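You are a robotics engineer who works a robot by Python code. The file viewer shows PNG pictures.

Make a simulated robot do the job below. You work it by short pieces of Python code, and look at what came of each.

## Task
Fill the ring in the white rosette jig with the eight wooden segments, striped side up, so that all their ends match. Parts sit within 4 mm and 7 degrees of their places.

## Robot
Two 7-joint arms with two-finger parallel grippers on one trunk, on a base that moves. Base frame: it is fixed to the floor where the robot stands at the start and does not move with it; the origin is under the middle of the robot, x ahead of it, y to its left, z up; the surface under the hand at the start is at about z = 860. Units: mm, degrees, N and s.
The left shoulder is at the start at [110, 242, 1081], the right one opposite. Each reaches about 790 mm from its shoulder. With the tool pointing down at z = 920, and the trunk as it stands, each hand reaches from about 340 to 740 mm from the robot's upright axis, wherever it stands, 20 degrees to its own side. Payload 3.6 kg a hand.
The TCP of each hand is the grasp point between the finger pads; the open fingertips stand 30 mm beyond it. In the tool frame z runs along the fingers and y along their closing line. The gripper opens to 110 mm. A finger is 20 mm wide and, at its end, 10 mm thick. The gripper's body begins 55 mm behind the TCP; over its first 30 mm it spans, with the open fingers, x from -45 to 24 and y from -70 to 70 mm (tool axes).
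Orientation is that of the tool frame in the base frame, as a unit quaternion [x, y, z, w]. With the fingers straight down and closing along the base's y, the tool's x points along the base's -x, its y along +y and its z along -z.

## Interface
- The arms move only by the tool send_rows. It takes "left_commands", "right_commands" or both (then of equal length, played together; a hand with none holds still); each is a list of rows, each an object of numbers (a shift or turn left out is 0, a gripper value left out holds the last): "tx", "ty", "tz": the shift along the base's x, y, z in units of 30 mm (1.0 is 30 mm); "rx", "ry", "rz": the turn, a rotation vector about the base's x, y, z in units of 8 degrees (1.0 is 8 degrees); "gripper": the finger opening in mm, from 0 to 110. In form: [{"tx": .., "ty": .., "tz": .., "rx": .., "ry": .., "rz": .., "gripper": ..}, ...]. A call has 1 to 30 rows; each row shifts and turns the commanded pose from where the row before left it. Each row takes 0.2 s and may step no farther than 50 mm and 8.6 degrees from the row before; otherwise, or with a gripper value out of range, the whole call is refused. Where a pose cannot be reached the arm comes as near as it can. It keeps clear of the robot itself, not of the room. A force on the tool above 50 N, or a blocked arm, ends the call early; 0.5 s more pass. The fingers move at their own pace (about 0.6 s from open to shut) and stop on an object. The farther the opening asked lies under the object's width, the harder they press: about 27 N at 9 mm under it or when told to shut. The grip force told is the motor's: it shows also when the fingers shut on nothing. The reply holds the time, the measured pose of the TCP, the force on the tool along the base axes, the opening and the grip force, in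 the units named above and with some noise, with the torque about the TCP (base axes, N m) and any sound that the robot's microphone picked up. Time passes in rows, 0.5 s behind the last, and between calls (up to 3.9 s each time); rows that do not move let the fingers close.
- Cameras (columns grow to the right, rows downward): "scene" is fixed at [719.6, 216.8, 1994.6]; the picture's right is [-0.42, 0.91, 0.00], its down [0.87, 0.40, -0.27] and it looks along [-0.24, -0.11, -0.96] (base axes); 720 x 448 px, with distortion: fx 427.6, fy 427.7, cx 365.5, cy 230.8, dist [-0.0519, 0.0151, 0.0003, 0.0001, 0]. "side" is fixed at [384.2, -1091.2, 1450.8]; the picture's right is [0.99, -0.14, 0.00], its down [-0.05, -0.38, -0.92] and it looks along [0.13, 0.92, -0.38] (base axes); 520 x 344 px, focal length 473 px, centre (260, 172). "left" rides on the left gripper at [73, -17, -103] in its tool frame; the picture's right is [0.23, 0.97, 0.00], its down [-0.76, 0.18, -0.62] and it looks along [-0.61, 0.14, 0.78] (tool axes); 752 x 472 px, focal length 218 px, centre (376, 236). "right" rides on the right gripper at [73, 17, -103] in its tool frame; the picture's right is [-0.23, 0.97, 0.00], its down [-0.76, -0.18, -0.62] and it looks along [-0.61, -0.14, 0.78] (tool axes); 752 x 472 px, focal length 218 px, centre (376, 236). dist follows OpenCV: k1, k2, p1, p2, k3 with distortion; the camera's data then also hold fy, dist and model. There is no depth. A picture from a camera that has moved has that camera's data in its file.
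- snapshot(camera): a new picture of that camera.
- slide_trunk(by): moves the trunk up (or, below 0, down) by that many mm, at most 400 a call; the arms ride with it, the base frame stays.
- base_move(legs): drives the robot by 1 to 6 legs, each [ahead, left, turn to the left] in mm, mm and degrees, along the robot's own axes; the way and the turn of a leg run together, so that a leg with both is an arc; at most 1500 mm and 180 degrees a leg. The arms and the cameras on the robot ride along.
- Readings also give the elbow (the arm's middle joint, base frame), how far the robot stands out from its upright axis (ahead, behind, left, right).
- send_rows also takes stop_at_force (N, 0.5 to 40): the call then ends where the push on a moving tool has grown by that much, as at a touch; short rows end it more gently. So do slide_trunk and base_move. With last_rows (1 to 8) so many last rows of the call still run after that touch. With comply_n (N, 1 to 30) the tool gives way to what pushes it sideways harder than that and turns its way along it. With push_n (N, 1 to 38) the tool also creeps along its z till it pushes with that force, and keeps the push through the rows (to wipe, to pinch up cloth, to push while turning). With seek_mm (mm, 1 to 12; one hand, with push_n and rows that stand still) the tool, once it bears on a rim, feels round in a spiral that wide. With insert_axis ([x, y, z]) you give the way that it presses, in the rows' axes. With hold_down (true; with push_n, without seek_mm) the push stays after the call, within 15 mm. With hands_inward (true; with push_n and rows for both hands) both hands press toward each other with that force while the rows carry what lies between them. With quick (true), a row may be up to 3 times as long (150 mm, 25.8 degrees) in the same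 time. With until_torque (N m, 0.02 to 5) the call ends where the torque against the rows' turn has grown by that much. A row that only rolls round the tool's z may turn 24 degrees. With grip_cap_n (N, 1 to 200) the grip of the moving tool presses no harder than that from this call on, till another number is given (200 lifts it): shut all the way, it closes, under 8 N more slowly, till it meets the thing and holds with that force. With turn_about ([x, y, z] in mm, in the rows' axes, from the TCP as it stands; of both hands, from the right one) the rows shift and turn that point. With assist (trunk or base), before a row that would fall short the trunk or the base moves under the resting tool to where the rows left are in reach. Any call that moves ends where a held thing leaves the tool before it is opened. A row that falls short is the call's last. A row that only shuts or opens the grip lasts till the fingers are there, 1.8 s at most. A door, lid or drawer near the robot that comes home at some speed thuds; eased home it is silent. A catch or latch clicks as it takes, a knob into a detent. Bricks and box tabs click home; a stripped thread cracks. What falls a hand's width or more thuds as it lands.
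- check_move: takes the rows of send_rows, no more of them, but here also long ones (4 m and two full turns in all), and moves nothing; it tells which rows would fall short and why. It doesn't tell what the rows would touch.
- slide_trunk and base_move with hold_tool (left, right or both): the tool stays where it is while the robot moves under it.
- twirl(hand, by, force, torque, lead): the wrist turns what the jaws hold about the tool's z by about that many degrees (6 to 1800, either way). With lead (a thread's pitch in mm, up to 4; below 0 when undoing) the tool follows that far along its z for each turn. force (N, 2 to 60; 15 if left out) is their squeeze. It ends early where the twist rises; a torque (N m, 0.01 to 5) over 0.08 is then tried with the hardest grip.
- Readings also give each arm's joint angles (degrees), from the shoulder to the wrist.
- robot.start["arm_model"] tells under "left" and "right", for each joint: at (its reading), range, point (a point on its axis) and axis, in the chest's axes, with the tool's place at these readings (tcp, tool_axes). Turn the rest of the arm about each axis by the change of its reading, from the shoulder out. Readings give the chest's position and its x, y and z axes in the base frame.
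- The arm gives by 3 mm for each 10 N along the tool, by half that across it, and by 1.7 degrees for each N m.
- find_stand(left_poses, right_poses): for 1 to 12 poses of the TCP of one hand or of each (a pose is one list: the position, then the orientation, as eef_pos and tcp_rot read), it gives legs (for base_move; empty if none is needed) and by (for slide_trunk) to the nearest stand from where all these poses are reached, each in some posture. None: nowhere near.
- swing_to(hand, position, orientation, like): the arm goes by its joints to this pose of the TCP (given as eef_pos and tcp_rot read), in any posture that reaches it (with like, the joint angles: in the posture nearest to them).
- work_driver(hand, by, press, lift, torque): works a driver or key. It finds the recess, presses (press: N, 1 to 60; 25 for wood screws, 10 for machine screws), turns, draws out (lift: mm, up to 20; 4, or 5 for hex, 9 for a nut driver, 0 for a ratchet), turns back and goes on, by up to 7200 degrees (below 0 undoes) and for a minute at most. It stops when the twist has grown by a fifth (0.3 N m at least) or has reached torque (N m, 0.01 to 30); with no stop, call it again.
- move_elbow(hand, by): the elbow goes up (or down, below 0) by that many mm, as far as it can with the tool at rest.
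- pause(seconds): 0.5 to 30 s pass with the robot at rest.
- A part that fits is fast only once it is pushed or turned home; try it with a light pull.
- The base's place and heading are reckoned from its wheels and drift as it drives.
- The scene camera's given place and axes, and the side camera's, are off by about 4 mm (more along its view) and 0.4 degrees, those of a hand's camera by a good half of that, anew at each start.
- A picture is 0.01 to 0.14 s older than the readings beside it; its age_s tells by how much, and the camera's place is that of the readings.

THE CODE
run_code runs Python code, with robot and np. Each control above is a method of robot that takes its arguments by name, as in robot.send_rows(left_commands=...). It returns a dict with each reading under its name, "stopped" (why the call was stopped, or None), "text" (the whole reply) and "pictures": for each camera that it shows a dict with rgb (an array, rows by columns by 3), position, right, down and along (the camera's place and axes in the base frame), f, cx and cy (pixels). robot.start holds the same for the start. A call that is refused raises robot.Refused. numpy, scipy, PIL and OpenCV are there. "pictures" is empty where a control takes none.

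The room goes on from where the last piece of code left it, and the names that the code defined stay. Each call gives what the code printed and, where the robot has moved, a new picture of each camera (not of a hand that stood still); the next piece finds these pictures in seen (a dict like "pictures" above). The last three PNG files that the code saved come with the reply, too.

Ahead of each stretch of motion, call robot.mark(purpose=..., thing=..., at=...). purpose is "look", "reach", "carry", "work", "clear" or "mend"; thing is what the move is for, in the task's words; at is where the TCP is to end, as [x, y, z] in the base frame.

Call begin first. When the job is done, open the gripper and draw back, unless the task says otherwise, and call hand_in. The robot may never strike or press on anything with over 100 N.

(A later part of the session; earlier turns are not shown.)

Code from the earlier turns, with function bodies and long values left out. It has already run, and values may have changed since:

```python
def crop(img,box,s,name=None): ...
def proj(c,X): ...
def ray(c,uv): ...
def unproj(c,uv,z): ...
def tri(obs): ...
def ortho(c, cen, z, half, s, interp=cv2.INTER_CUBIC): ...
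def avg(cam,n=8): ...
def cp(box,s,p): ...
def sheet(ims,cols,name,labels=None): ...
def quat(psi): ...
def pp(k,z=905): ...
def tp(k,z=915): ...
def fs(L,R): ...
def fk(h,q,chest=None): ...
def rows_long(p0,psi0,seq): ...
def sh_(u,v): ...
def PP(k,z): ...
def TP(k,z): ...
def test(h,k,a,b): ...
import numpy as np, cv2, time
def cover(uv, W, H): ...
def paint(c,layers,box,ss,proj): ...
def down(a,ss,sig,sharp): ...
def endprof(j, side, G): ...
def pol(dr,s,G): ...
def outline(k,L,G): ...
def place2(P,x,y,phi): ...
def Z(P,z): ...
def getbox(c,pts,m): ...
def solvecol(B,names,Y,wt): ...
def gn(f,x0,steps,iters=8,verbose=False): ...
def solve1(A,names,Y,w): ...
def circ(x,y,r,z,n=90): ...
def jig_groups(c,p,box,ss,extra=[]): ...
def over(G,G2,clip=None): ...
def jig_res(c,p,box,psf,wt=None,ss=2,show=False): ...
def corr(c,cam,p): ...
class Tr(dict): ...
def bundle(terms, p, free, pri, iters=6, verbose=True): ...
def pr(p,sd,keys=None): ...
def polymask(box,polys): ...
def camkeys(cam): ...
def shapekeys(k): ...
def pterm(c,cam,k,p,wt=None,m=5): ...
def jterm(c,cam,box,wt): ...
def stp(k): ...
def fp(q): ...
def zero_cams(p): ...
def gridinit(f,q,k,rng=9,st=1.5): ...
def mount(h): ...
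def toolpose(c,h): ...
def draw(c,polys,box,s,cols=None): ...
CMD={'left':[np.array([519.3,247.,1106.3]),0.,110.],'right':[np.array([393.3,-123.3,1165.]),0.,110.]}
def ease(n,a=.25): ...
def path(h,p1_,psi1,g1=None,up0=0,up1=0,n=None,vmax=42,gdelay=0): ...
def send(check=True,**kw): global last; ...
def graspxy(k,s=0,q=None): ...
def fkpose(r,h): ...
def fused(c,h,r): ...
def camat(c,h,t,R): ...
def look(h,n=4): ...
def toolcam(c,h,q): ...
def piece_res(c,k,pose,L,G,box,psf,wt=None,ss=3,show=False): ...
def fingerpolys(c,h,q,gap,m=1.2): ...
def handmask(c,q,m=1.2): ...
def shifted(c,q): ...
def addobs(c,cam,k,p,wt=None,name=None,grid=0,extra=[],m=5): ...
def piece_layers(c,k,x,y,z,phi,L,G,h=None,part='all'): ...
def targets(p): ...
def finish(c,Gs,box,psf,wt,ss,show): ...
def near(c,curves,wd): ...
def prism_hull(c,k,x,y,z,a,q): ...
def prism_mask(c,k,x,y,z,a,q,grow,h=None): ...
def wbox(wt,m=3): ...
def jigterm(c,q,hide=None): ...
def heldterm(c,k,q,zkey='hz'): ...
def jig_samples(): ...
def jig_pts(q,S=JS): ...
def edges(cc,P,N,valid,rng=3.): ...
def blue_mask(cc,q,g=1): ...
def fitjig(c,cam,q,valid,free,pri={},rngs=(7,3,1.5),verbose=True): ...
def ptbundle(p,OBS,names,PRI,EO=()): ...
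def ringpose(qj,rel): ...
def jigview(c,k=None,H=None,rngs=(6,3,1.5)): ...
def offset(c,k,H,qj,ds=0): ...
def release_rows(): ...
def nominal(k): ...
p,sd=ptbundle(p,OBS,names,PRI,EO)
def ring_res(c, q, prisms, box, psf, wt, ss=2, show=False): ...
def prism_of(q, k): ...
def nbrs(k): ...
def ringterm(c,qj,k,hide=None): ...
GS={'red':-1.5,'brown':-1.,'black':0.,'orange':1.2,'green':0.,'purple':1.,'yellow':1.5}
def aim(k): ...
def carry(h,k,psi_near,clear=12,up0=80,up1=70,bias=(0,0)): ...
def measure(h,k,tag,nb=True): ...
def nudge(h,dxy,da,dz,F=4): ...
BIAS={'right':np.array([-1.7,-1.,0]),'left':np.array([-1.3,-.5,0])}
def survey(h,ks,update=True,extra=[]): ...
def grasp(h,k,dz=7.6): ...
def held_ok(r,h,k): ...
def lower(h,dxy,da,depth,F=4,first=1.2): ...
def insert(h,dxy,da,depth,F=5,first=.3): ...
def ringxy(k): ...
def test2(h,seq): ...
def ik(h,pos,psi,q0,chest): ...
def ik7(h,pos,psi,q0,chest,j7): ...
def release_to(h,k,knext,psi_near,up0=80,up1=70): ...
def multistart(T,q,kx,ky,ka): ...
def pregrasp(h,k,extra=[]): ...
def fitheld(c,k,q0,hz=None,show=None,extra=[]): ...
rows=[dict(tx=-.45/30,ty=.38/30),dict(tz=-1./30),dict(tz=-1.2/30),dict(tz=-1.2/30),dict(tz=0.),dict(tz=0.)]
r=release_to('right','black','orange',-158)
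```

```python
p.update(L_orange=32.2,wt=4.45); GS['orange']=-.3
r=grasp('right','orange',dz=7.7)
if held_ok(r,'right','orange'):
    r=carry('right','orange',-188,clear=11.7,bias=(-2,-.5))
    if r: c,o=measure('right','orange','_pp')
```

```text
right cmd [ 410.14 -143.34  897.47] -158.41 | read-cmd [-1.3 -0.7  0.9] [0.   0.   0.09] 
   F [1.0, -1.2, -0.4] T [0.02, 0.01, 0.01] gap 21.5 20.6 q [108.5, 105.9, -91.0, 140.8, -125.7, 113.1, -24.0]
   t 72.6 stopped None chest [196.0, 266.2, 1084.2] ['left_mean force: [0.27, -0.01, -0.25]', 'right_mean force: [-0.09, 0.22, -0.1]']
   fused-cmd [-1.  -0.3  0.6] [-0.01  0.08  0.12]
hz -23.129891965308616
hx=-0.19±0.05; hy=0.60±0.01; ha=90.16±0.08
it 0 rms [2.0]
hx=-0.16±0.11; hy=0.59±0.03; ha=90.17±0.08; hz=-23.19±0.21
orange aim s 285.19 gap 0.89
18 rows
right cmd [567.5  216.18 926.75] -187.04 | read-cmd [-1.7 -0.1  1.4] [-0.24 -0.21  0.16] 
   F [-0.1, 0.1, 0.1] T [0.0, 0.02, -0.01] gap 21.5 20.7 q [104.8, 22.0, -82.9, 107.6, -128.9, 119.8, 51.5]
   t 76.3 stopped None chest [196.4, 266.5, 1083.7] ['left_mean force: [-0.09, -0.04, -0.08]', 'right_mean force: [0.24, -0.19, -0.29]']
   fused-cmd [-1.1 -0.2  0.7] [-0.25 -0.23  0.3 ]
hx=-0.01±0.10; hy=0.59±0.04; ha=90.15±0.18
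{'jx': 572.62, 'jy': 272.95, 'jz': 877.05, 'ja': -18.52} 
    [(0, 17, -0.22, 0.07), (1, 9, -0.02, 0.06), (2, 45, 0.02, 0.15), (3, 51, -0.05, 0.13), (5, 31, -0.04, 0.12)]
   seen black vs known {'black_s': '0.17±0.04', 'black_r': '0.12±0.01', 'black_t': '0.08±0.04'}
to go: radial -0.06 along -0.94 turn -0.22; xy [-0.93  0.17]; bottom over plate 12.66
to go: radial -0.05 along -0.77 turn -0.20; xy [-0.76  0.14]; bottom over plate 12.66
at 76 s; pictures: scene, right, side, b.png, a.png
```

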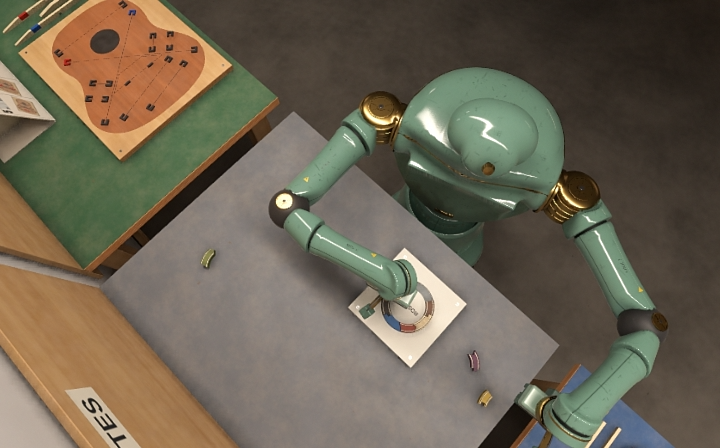

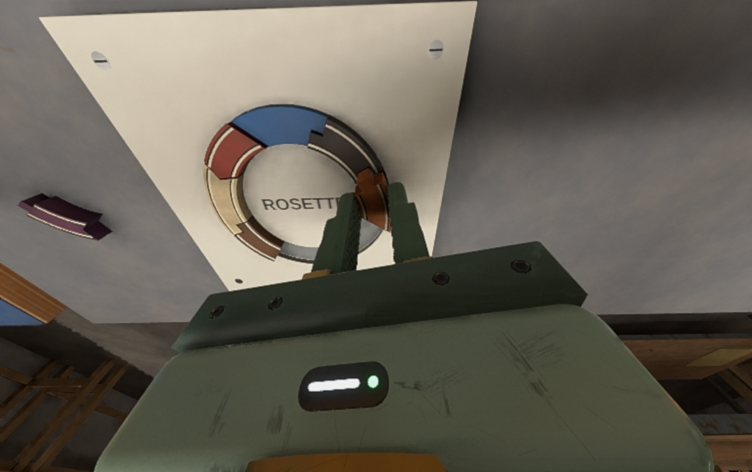

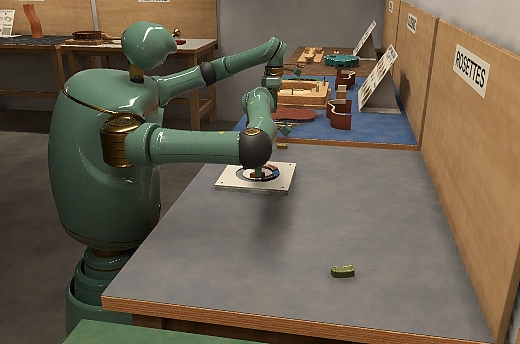

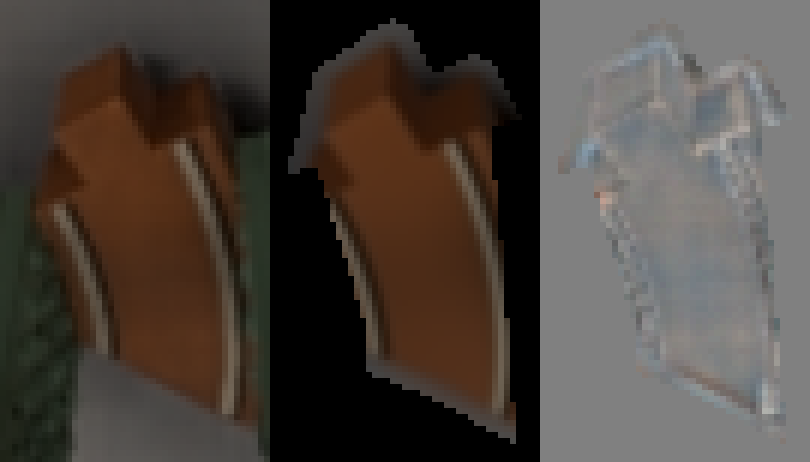

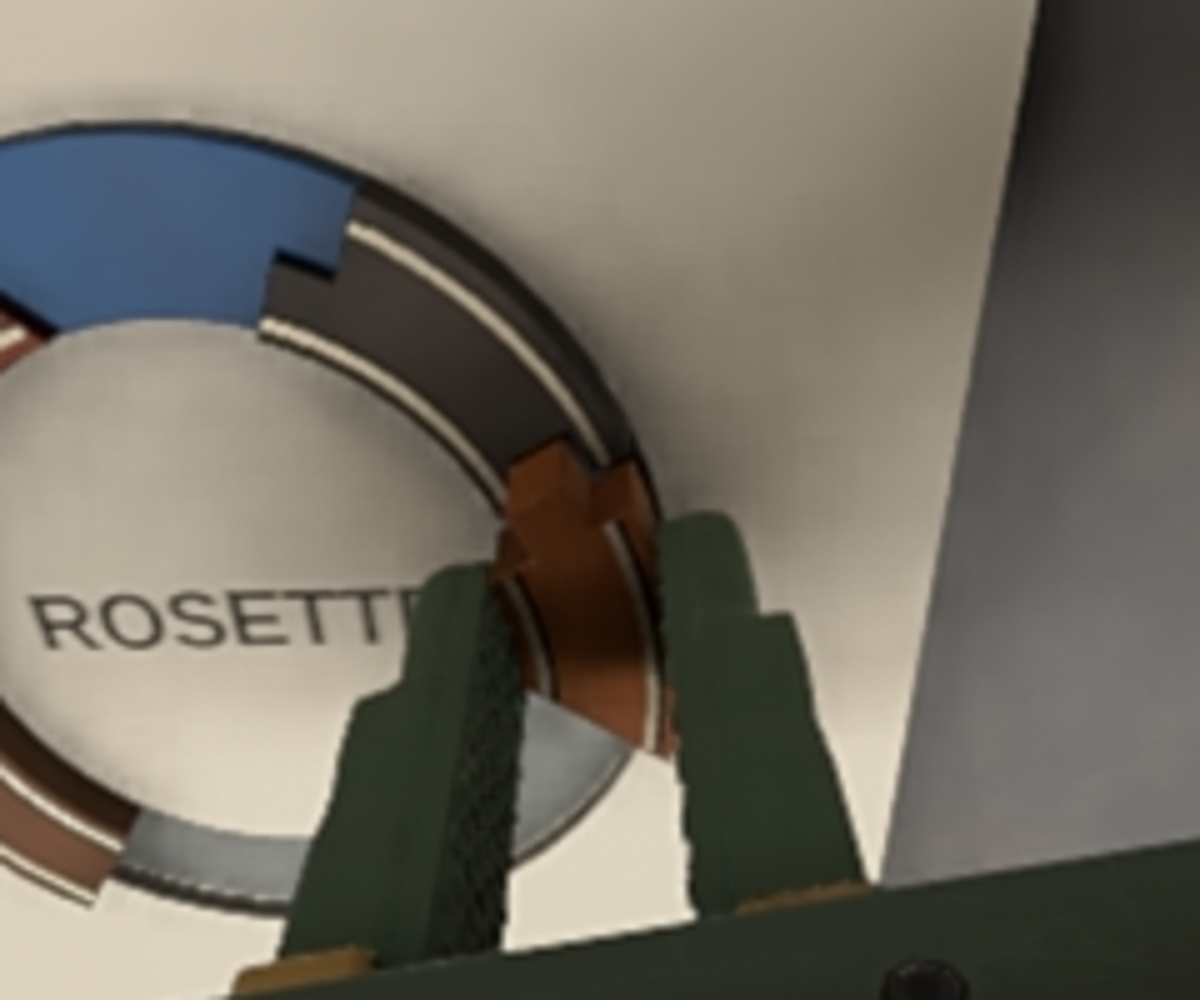

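```python
p.update(black_s=322.33,black_r=.15,black_t=.1)
r=lower('right',[-.75,.05],-.2,11.2,F=3.5,first=.8)
c,o=measure('right','orange','_p2')
```

```text
right cmd [566.75 216.23 915.55] -187.24 | read-cmd [-3.8 -1.   0.1] [-0.24 -0.21  0.36] 
   F [-0.2, -0.1, -0.3] T [0.01, -0.04, 0.0] gap 21.5 21.3 q [103.3, 22.2, -83.5, 108.4, -129.9, 118.7, 52.7]
   t 77.9 stopped None chest [196.4, 266.4, 1083.7] ['left_mean force: [-0.21, -0.23, 0.1]', 'right_mean force: [0.35, 0.06, -0.12]']
   fused-cmd [-3.3 -0.6 -0.8] [-0.24 -0.25  0.43]
hx=-0.30±0.09; hy=0.63±0.04; ha=90.29±0.17
{'jx': 572.92, 'jy': 272.29, 'jz': 876.85, 'ja': -18.69} 
    [(0, 18, -0.09, 0.05), (1, 11, -0.14, 0.07), (3, 49, 0.0, 0.03), (5, 32, -0.02, 0.09)]
   seen black vs known {'black_s': '-0.04±0.04', 'black_r': '-0.39±0.01', 'black_t': '-0.23±0.03'}
to go: radial -0.16 along 2.12 turn -0.33; xy [ 2.13 -0.1 ]; bottom over plate 0.19
to go: radial -0.19 along 2.00 turn -0.45; xy [ 2.01 -0.06]; bottom over plate 0.19
at 78 s; pictures: scene, right, side, a.png
```

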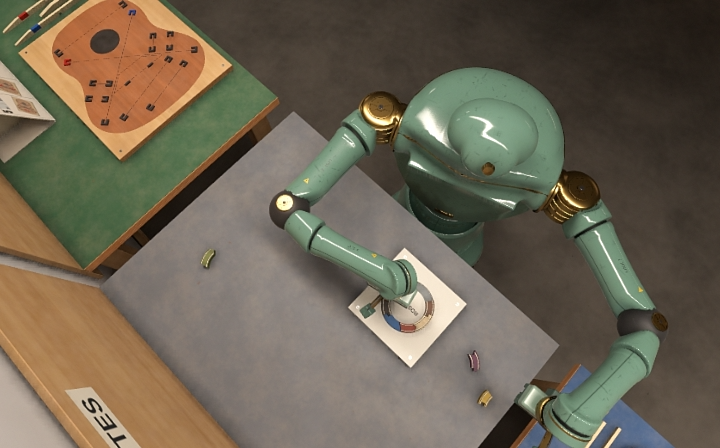

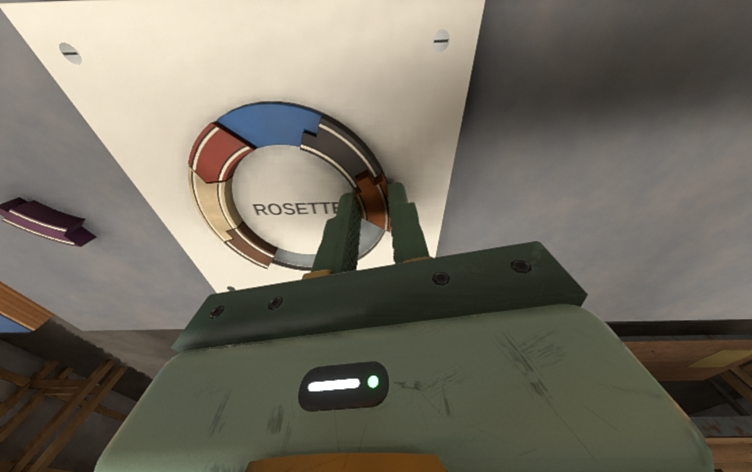

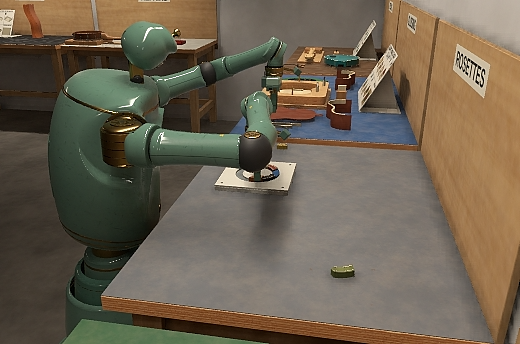

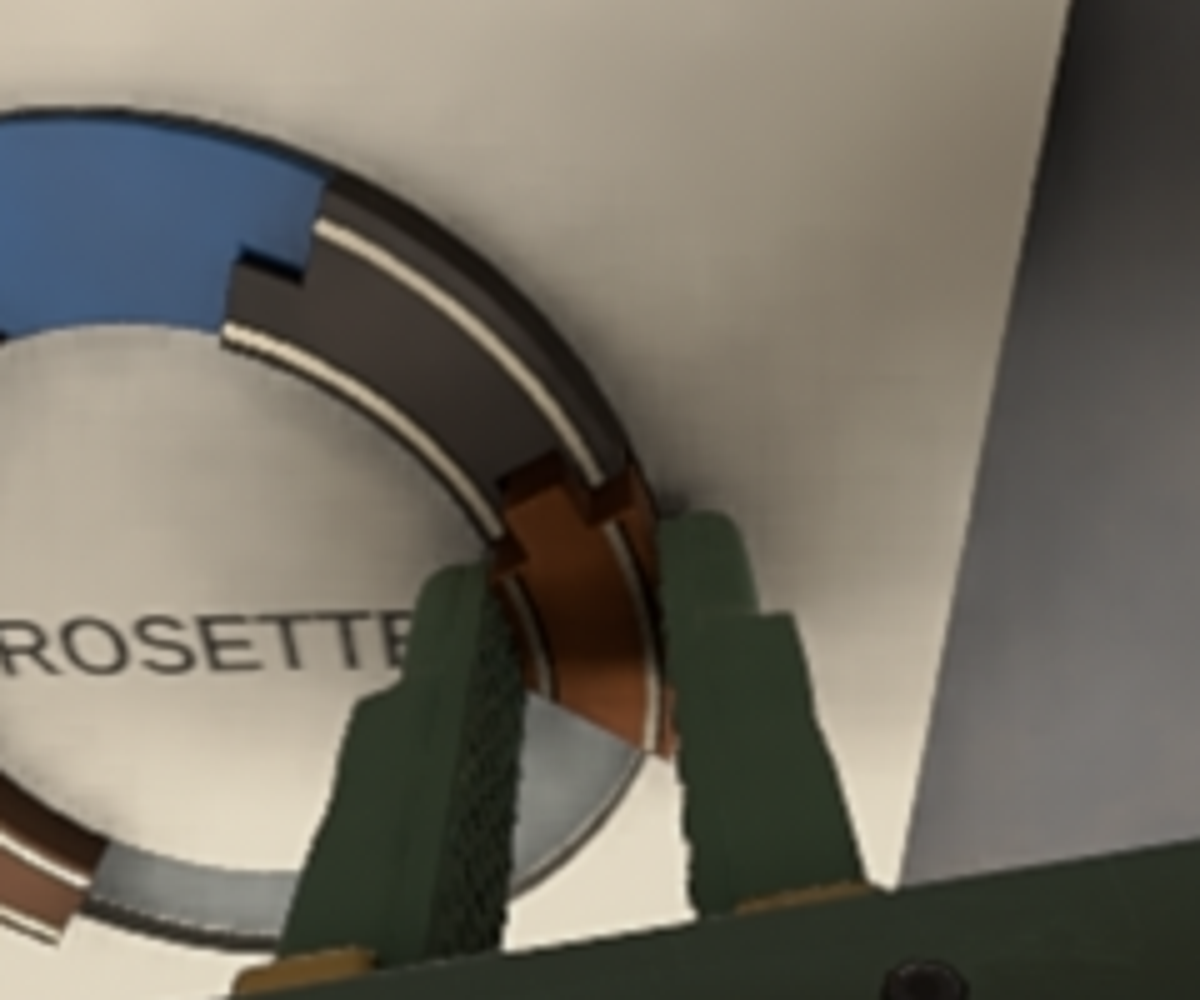

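```python
r=send(right=[dict(tx=1.45/30,ty=0.,rz=-.2/8,tz=-.1/30),dict(tz=0.),dict(tz=0.)],stop_at_force=5)
c,o=measure('right','orange','_p3')
```

```text
right cmd [568.2  216.23 915.45] -187.44 | read-cmd [-2.3 -1.  -0.6] [-0.14 -0.34  0.21] 
   F [0.5, -0.5, 0.5] T [-0.01, -0.01, -0.05] gap 21.5 20.6 q [103.2, 22.1, -83.5, 107.9, -130.0, 118.7, 52.7]
   t 78.7 stopped None chest [196.4, 266.4, 1083.7] ['left_mean force: [0.58, 0.06, 0.52]', 'right_mean force: [0.05, -0.3, -0.36]']
   fused-cmd [-1.8 -0.3 -0.9] [-0.2  -0.29  0.21]
hx=-0.18±0.12; hy=0.53±0.05; ha=90.55±0.21
{'jx': 573.17, 'jy': 273.06, 'jz': 877.57, 'ja': -18.5} 
    [(0, 17, -0.35, 0.06), (1, 9, 0.13, 0.06), (2, 25, 0.05, 0.13), (3, 48, -0.04, 0.03), (5, 32, -0.06, 0.13)]
   seen black vs known {'black_s': '0.18±0.04', 'black_r': '0.18±0.01', 'black_t': '-0.62±0.04'}
to go: radial -0.24 along -0.37 turn 0.29; xy [-0.34  0.28]; bottom over plate -0.73
to go: radial -0.17 along -0.37 turn -0.10; xy [-0.35  0.21]; bottom over plate -0.73
at 79 s; pictures: scene, side, a.png
```

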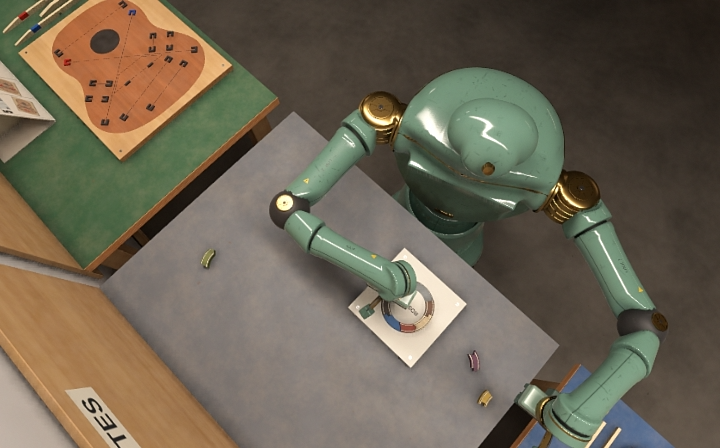

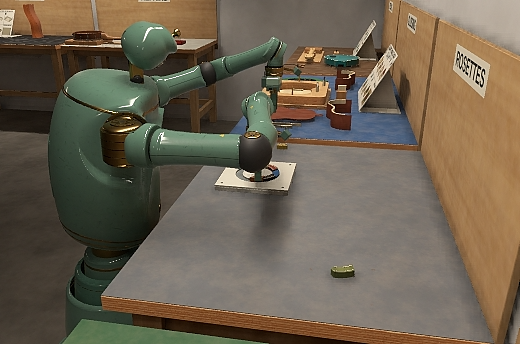

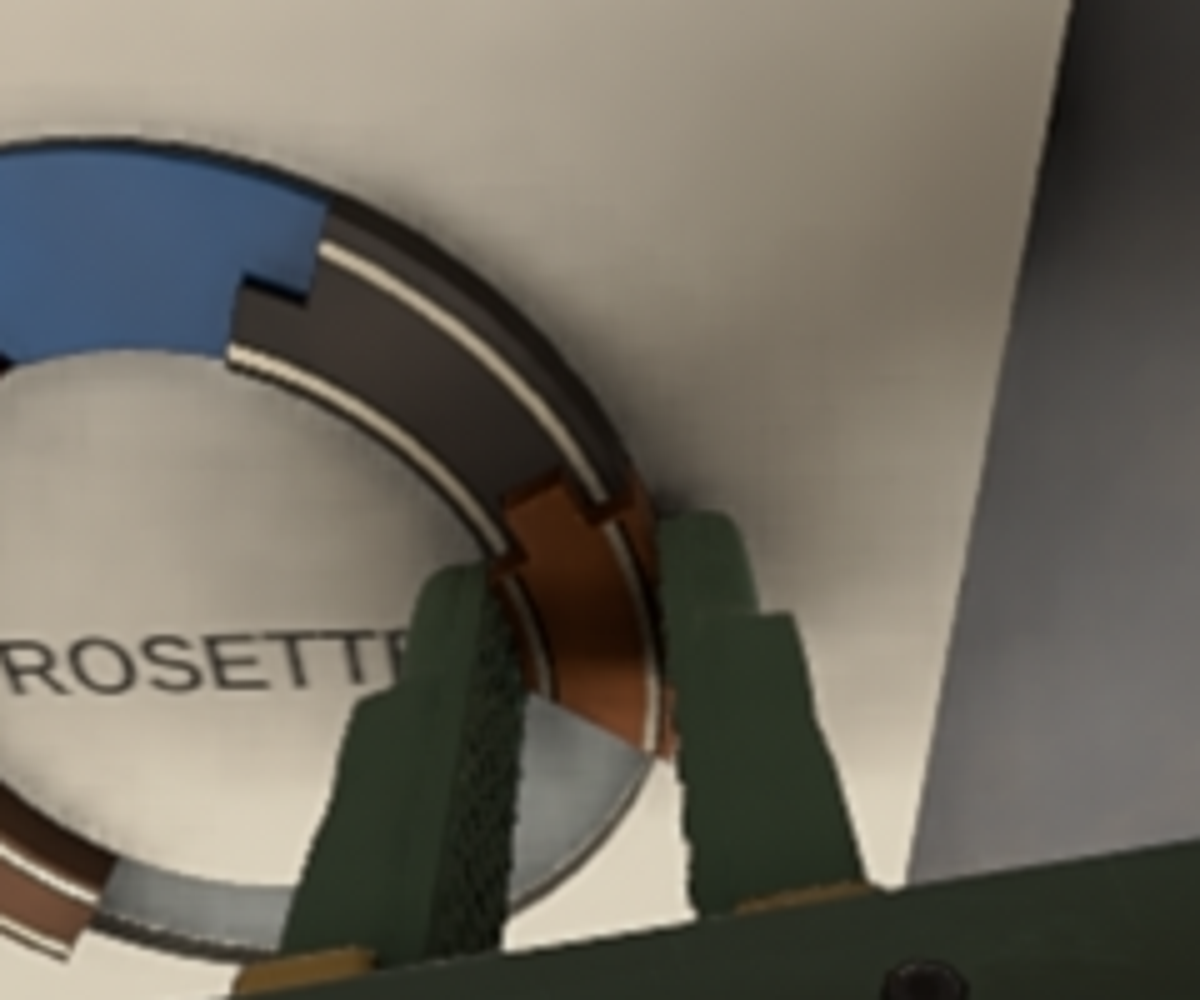

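```python
r=insert('right',[.1,0],0,5.6,F=6,first=.8)
c,o=measure('right','orange','_in')
```

```text
right cmd [568.3  216.23 909.85] -187.44 | read-cmd [-1.5 -0.5  1.6] [-0.36 -0.21  0.21] 
   F [-0.6, 0.8, 0.4] T [-0.02, 0.0, 0.0] gap 21.5 21.0 q [102.7, 22.1, -83.8, 107.8, -130.2, 118.2, 52.8]
   t 80.1 stopped None chest [196.2, 266.4, 1083.7] ['left_mean force: [0.19, 0.22, 0.17]', 'right_mean force: [-1.3, -0.02, 0.35]']
   fused-cmd [-1.8 -0.2  0.5] [-0.3  -0.13  0.24]
hx=-0.07±0.16; hy=0.67±0.05; ha=89.71±0.25
{'jx': 572.8, 'jy': 272.85, 'jz': 877.36, 'ja': -18.53} 
    [(0, 16, -0.25, 0.05), (1, 9, 0.04, 0.08), (2, 22, 0.05, 0.19), (3, 47, -0.03, 0.06), (5, 32, -0.04, 0.09)]
   seen black vs known {'black_s': '0.35±0.04', 'black_r': '0.15±0.01', 'black_t': '-0.70±0.04'}
to go: radial 0.01 along -0.74 turn 0.22; xy [-0.74  0.07]; bottom over plate -4.77
to go: radial -0.06 along -0.63 turn 0.67; xy [-0.62  0.14]; bottom over plate -4.77
at 80 s; pictures: scene, right, side, a.png
```

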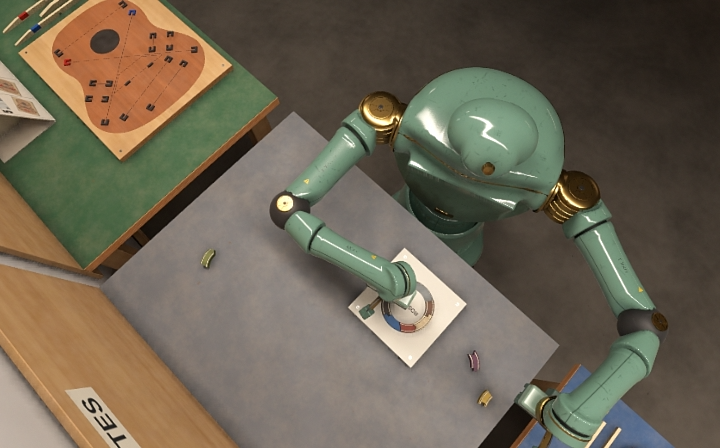

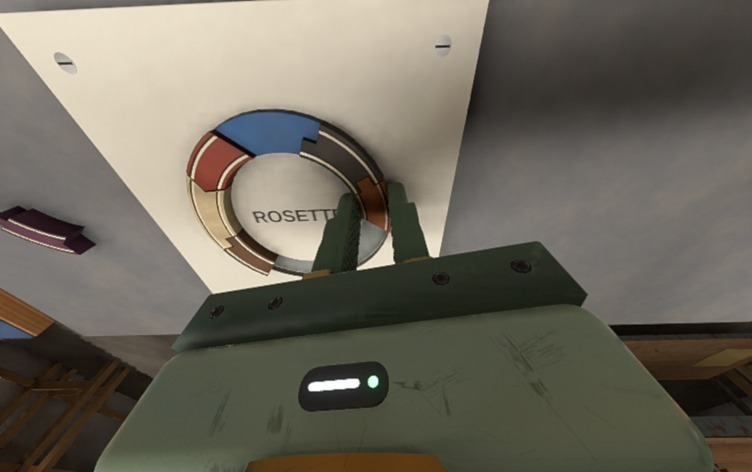

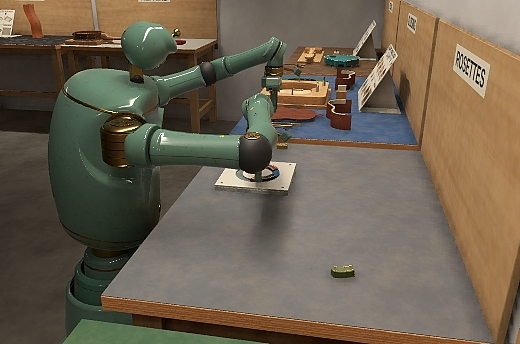

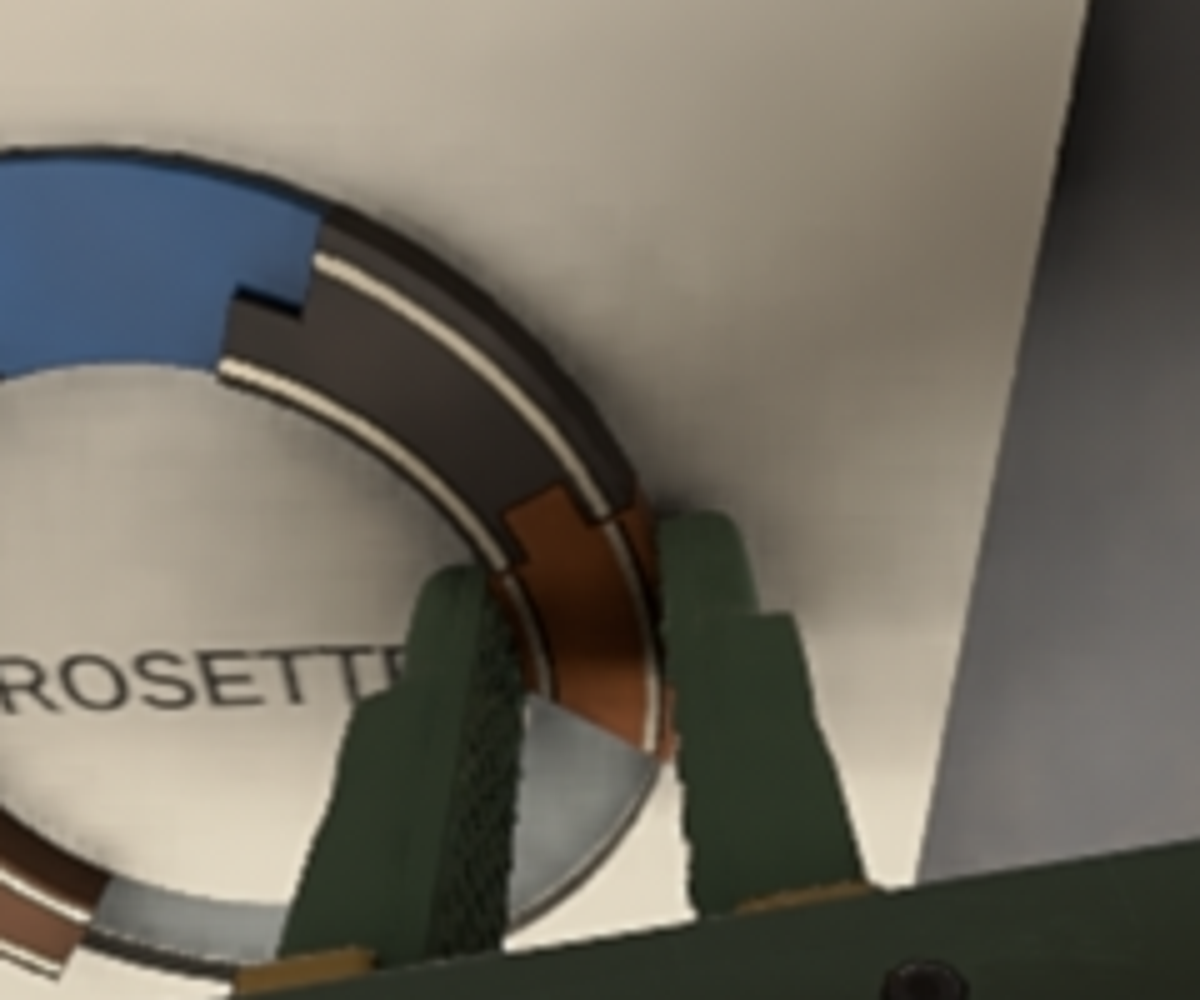

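```python
p.update(black_s=322.6,black_r=.25,black_t=-.5,orange_s=285.85,orange_r=0.,orange_t=-.8)
BIAS['right']=np.array([-2.2,-.6,.5])
r=release_to('right','orange','green',-181)
if r:
    c,q=pregrasp('right','green',['a_sl','a_v'])
    _=survey('left',['black','orange'],update=False)
```

```text
right cmd [568.3  216.23 932.35] -187.44 | read-cmd [-3.2 -0.9 -0.2] [-0.24 -0.21  0.21] 
   F [0.3, -1.2, -0.2] T [0.02, 0.0, 0.0] gap 40.4 0.0 q [105.4, 22.0, -82.7, 107.5, -128.3, 120.1, 51.8]
   t 81.3 stopped None chest [196.2, 266.5, 1083.7] []
18 rows
right cmd [ 684.49 -269.59  921.5 ] -180.79 | read-cmd [-3.  -1.6  1.1] [-0.46 -0.11  0.33] 
   F [0.4, -0.6, 0.4] T [-0.01, 0.0, -0.01] gap 40.4 0.1 q [113.3, 59.7, -98.0, 58.1, -122.8, 111.8, -37.9]
   t 85.1 stopped None chest [196.4, 266.2, 1083.7] []
   fused-cmd [-2.7 -1.1  0.4] [-0.37 -0.1   0.32]
it 2 rms [1.9]
green_x=683.32±0.08; green_y=-271.11±0.01; green_a=-90.66±0.08; L_green=47.09±0.15; w=10.55±0.05; a_sl=5.55±0.05; a_v=3.57±0.27
   shift [0.73, -0.42, -0.15]
   fused-cmd [-1.7 -1.8 -1.4] [ 0.09 -0.07 -0.21]
{'jx': 573.36, 'jy': 272.26, 'jz': 876.85, 'ja': -18.49} 
    [(0, 45, -0.07, 0.1), (1, 48, -0.05, 0.1), (2, 39, 0.01, 0.06), (3, 53, -0.03, 0.08), (4, 53, 0.01, 0.08), (5, 46, -0.03, 0.08)]
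    black {'black_s': '322.57 (-0.03)', 'black_r': '0.28 (+0.03)', 'black_t': '-0.49 (+0.01)'}
    orange {'orange_s': '285.49 (-0.36)', 'orange_r': '0.17 (+0.17)', 'orange_t': '-1.10 (-0.30)'}
at 85 s; pictures: scene, right, side, a.png, c.png
```

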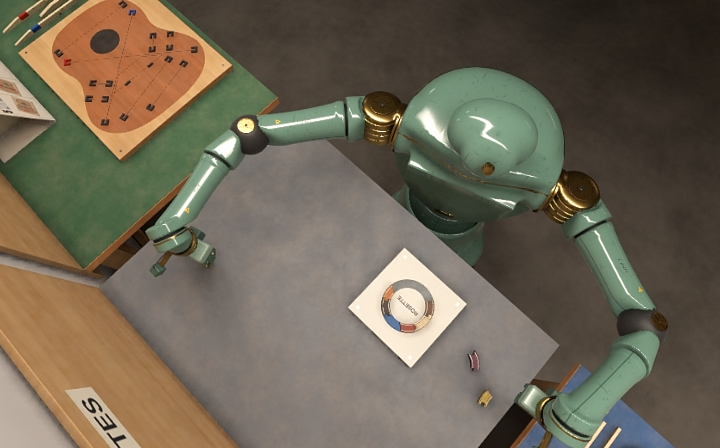

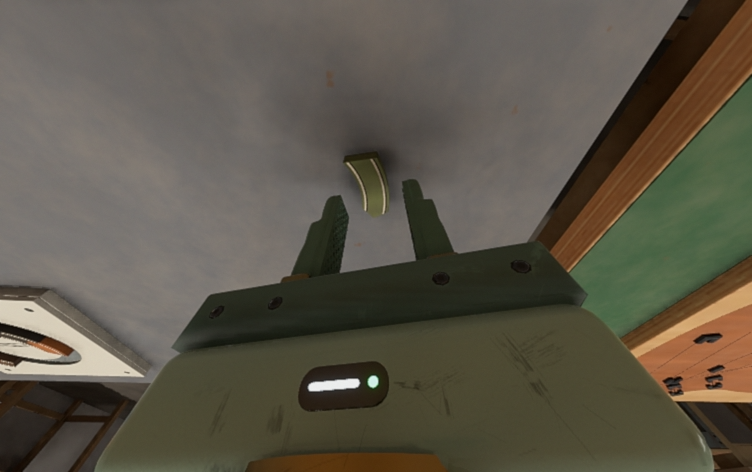

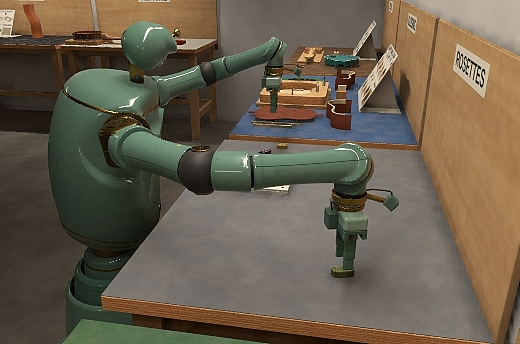

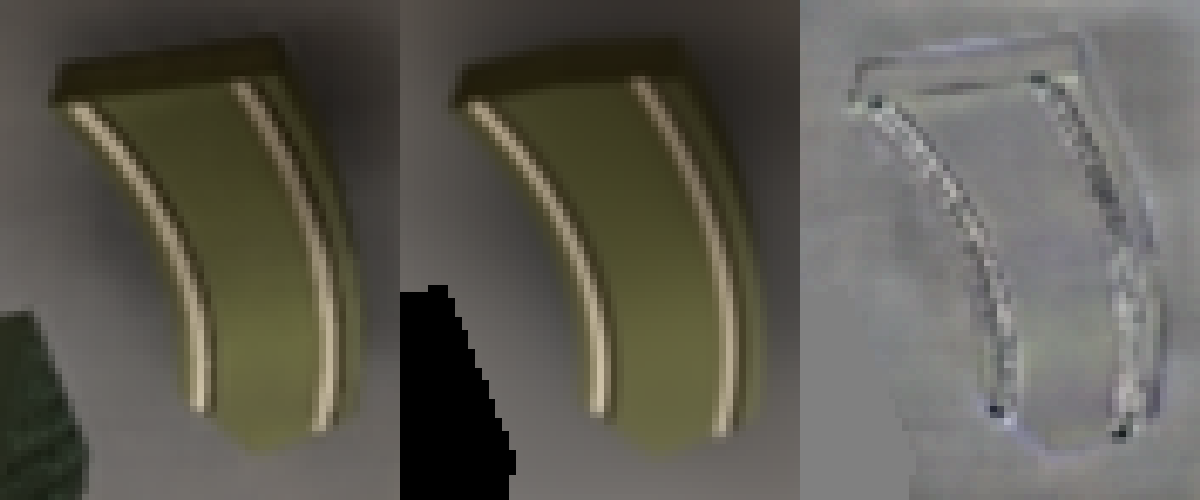

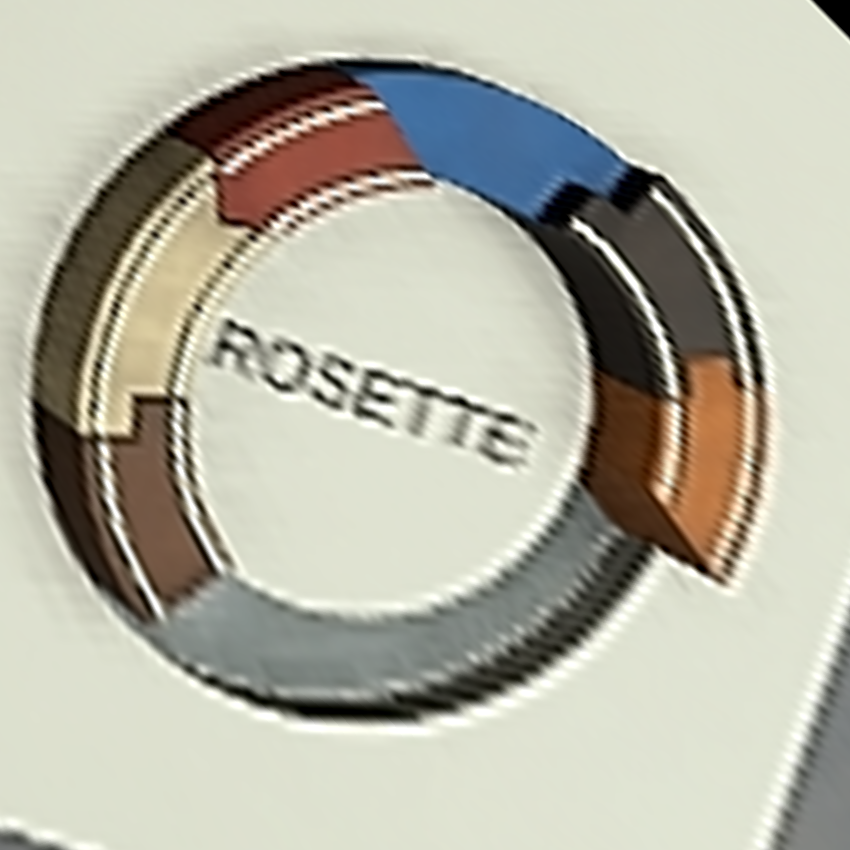

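```python
p.update(L_green=47.35,orange_s=285.65,orange_r=.1,orange_t=-.9)
r=grasp('right','green',dz=7.6)
if held_ok(r,'right','green'):
    r=carry('right','green',-228,clear=11.5,bias=(-2,-.5))
    if r: c,o=measure('right','green','_pp')
```

```text
right cmd [ 685.47 -269.66  897.61] -180.94 | read-cmd [-3.1 -1.4 -0.5] [-0.46  0.    0.48] 
   F [-0.5, -0.4, 0.4] T [0.01, 0.0, 0.05] gap 21.6 22.3 q [109.6, 59.8, -96.9, 58.2, -121.4, 108.0, -35.9]
   t 87.1 stopped None chest [196.4, 266.3, 1083.7] ['left_mean force: [-0.26, -0.09, -0.04]', 'right_mean force: [0.28, 0.09, 0.04]']
   fused-cmd [-2.2 -0.9 -0.6] [-0.37  0.01  0.44]
hz -22.081810204537533
hx=-0.09±0.06; hy=0.73±0.01; ha=89.99±0.07
it 2 rms [2.6]
hx=0.18±0.09; hy=0.65±0.03; ha=90.10±0.08; hz=-22.73±0.17
green aim s 244.74 gap 1.14
21 rows
right cmd [532.75 233.96 925.68] -226.86 | read-cmd [-3.4 -1.5 -2. ] [-0.26 -0.01  0.34] 
   F [-0.3, 0.0, 0.8] T [-0.01, 0.0, 0.05] gap 21.6 22.1 q [100.4, 18.8, -78.7, 112.9, -134.5, 126.0, 95.6]
   t 91.3 stopped None chest [196.4, 266.4, 1083.7] ['left_mean force: [0.07, 0.11, -0.04]', 'right_mean force: [0.33, -0.15, 0.08]']
   fused-cmd [-3.3 -0.5 -1.4] [-0.28 -0.    0.4 ]
hx=-0.24±0.05; hy=0.73±0.02; ha=89.99±0.08
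{'jx': 572.6, 'jy': 272.07, 'jz': 877.04, 'ja': -18.54} 
    [(0, 4, -0.52, 0.07), (2, 37, 0.02, 0.09), (3, 33, -0.11, 0.06), (4, 11, 0.31, 0.04), (5, 39, -0.04, 0.08)]
   seen orange vs known {'orange_s': '0.10±0.04', 'orange_r': '-0.20±0.01', 'orange_t': '-0.04±0.05'}
to go: radial -0.70 along 1.21 turn -0.34; xy [ 1.34 -0.4 ]; bottom over plate 10.36
to go: radial -0.72 along 0.98 turn -0.31; xy [ 1.2  -0.22]; bottom over plate 10.36
at 91 s; pictures: scene, right, side, b.png, a.png
```

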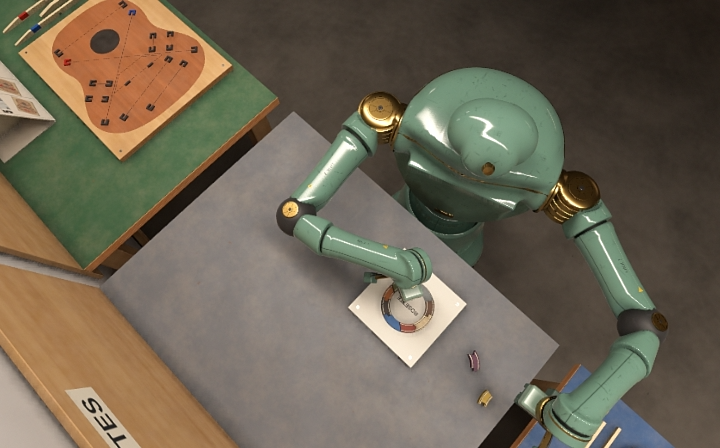

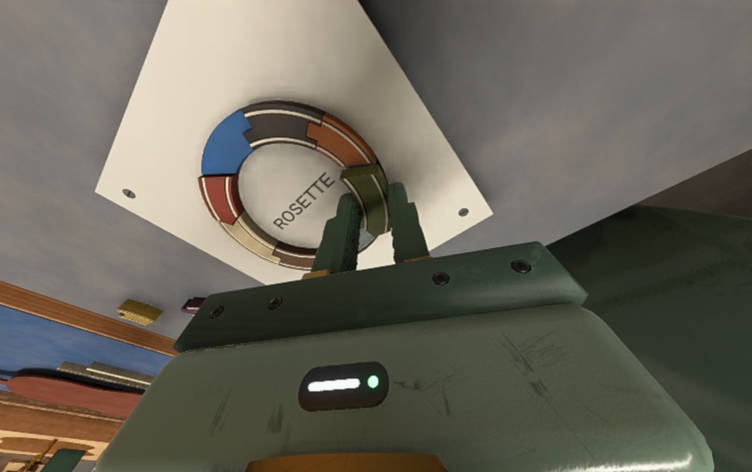

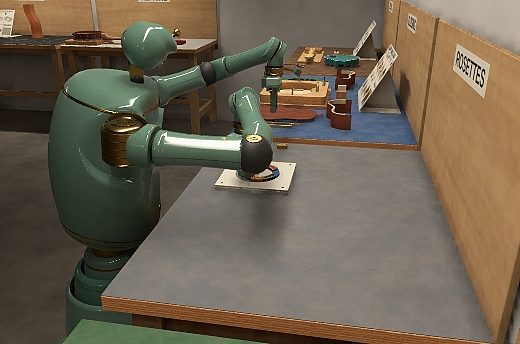

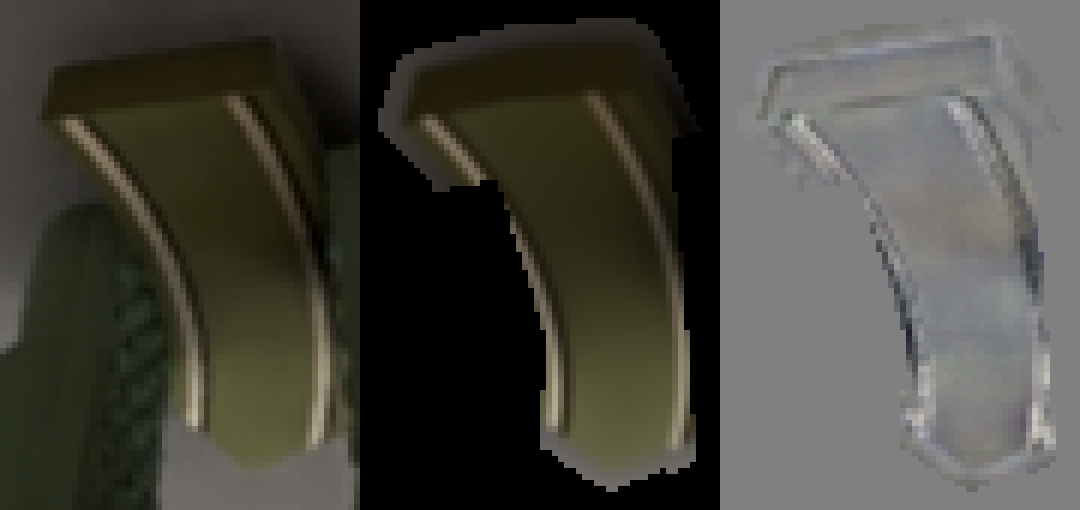

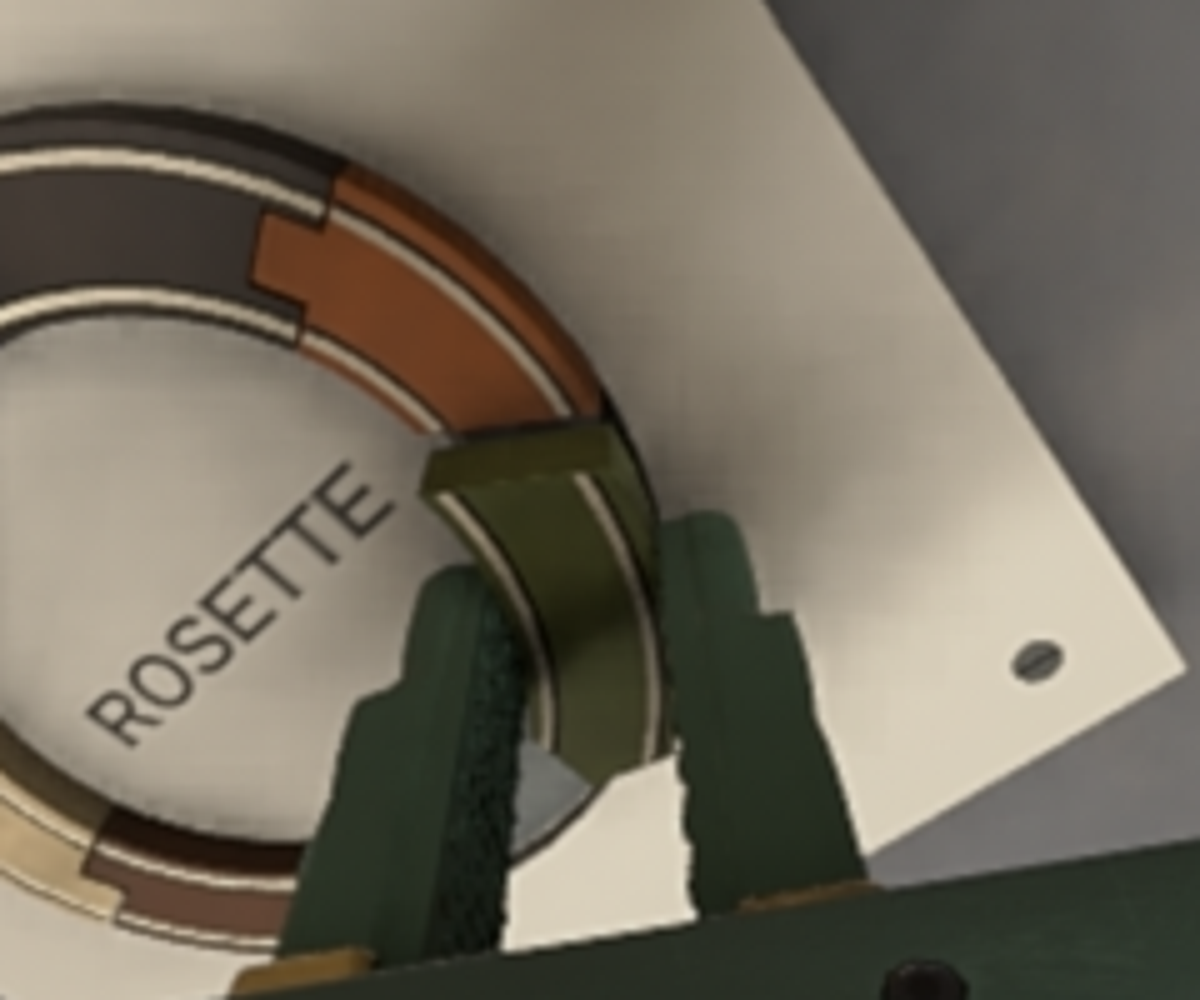

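```python
r=lower('right',[.55,-.35],-.25,9.5,F=3.5,first=.3)
c,o=measure('right','green','_p2')
```

```text
right cmd [533.3  233.61 916.18] -227.11 | read-cmd [-1.7 -1.1  1. ] [-0.36  0.03  0.18] 
   F [0.1, -0.2, -0.1] T [0.01, 0.0, -0.02] gap 21.6 21.5 q [99.5, 19.0, -79.3, 112.7, -135.1, 125.3, 96.0]
   t 92.9 stopped None chest [196.4, 266.4, 1083.7] ['left_mean force: [0.13, -0.2, -0.24]', 'right_mean force: [-0.5, -0.66, -0.06]']
   fused-cmd [-1.8 -0.5  0.3] [-0.35  0.07  0.18]
hx=-0.11±0.09; hy=0.74±0.02; ha=89.86±0.12
{'jx': 572.23, 'jy': 272.58, 'jz': 877.12, 'ja': -18.54} 
    [(0, 11, -0.39, 0.07), (2, 37, 0.02, 0.04), (3, 30, -0.11, 0.07), (4, 10, 0.06, 0.03), (5, 39, -0.03, 0.1)]
   seen orange vs known {'orange_s': '0.35±0.04', 'orange_r': '0.14±0.01', 'orange_t': '0.62±0.05'}
to go: radial 0.43 along -0.98 turn 0.14; xy [-0.98  0.42]; bottom over plate 2.48
to go: radial 0.40 along -1.07 turn 0.30; xy [-1.03  0.51]; bottom over plate 2.48
at 93 s; pictures: scene, right, side, a.png
```

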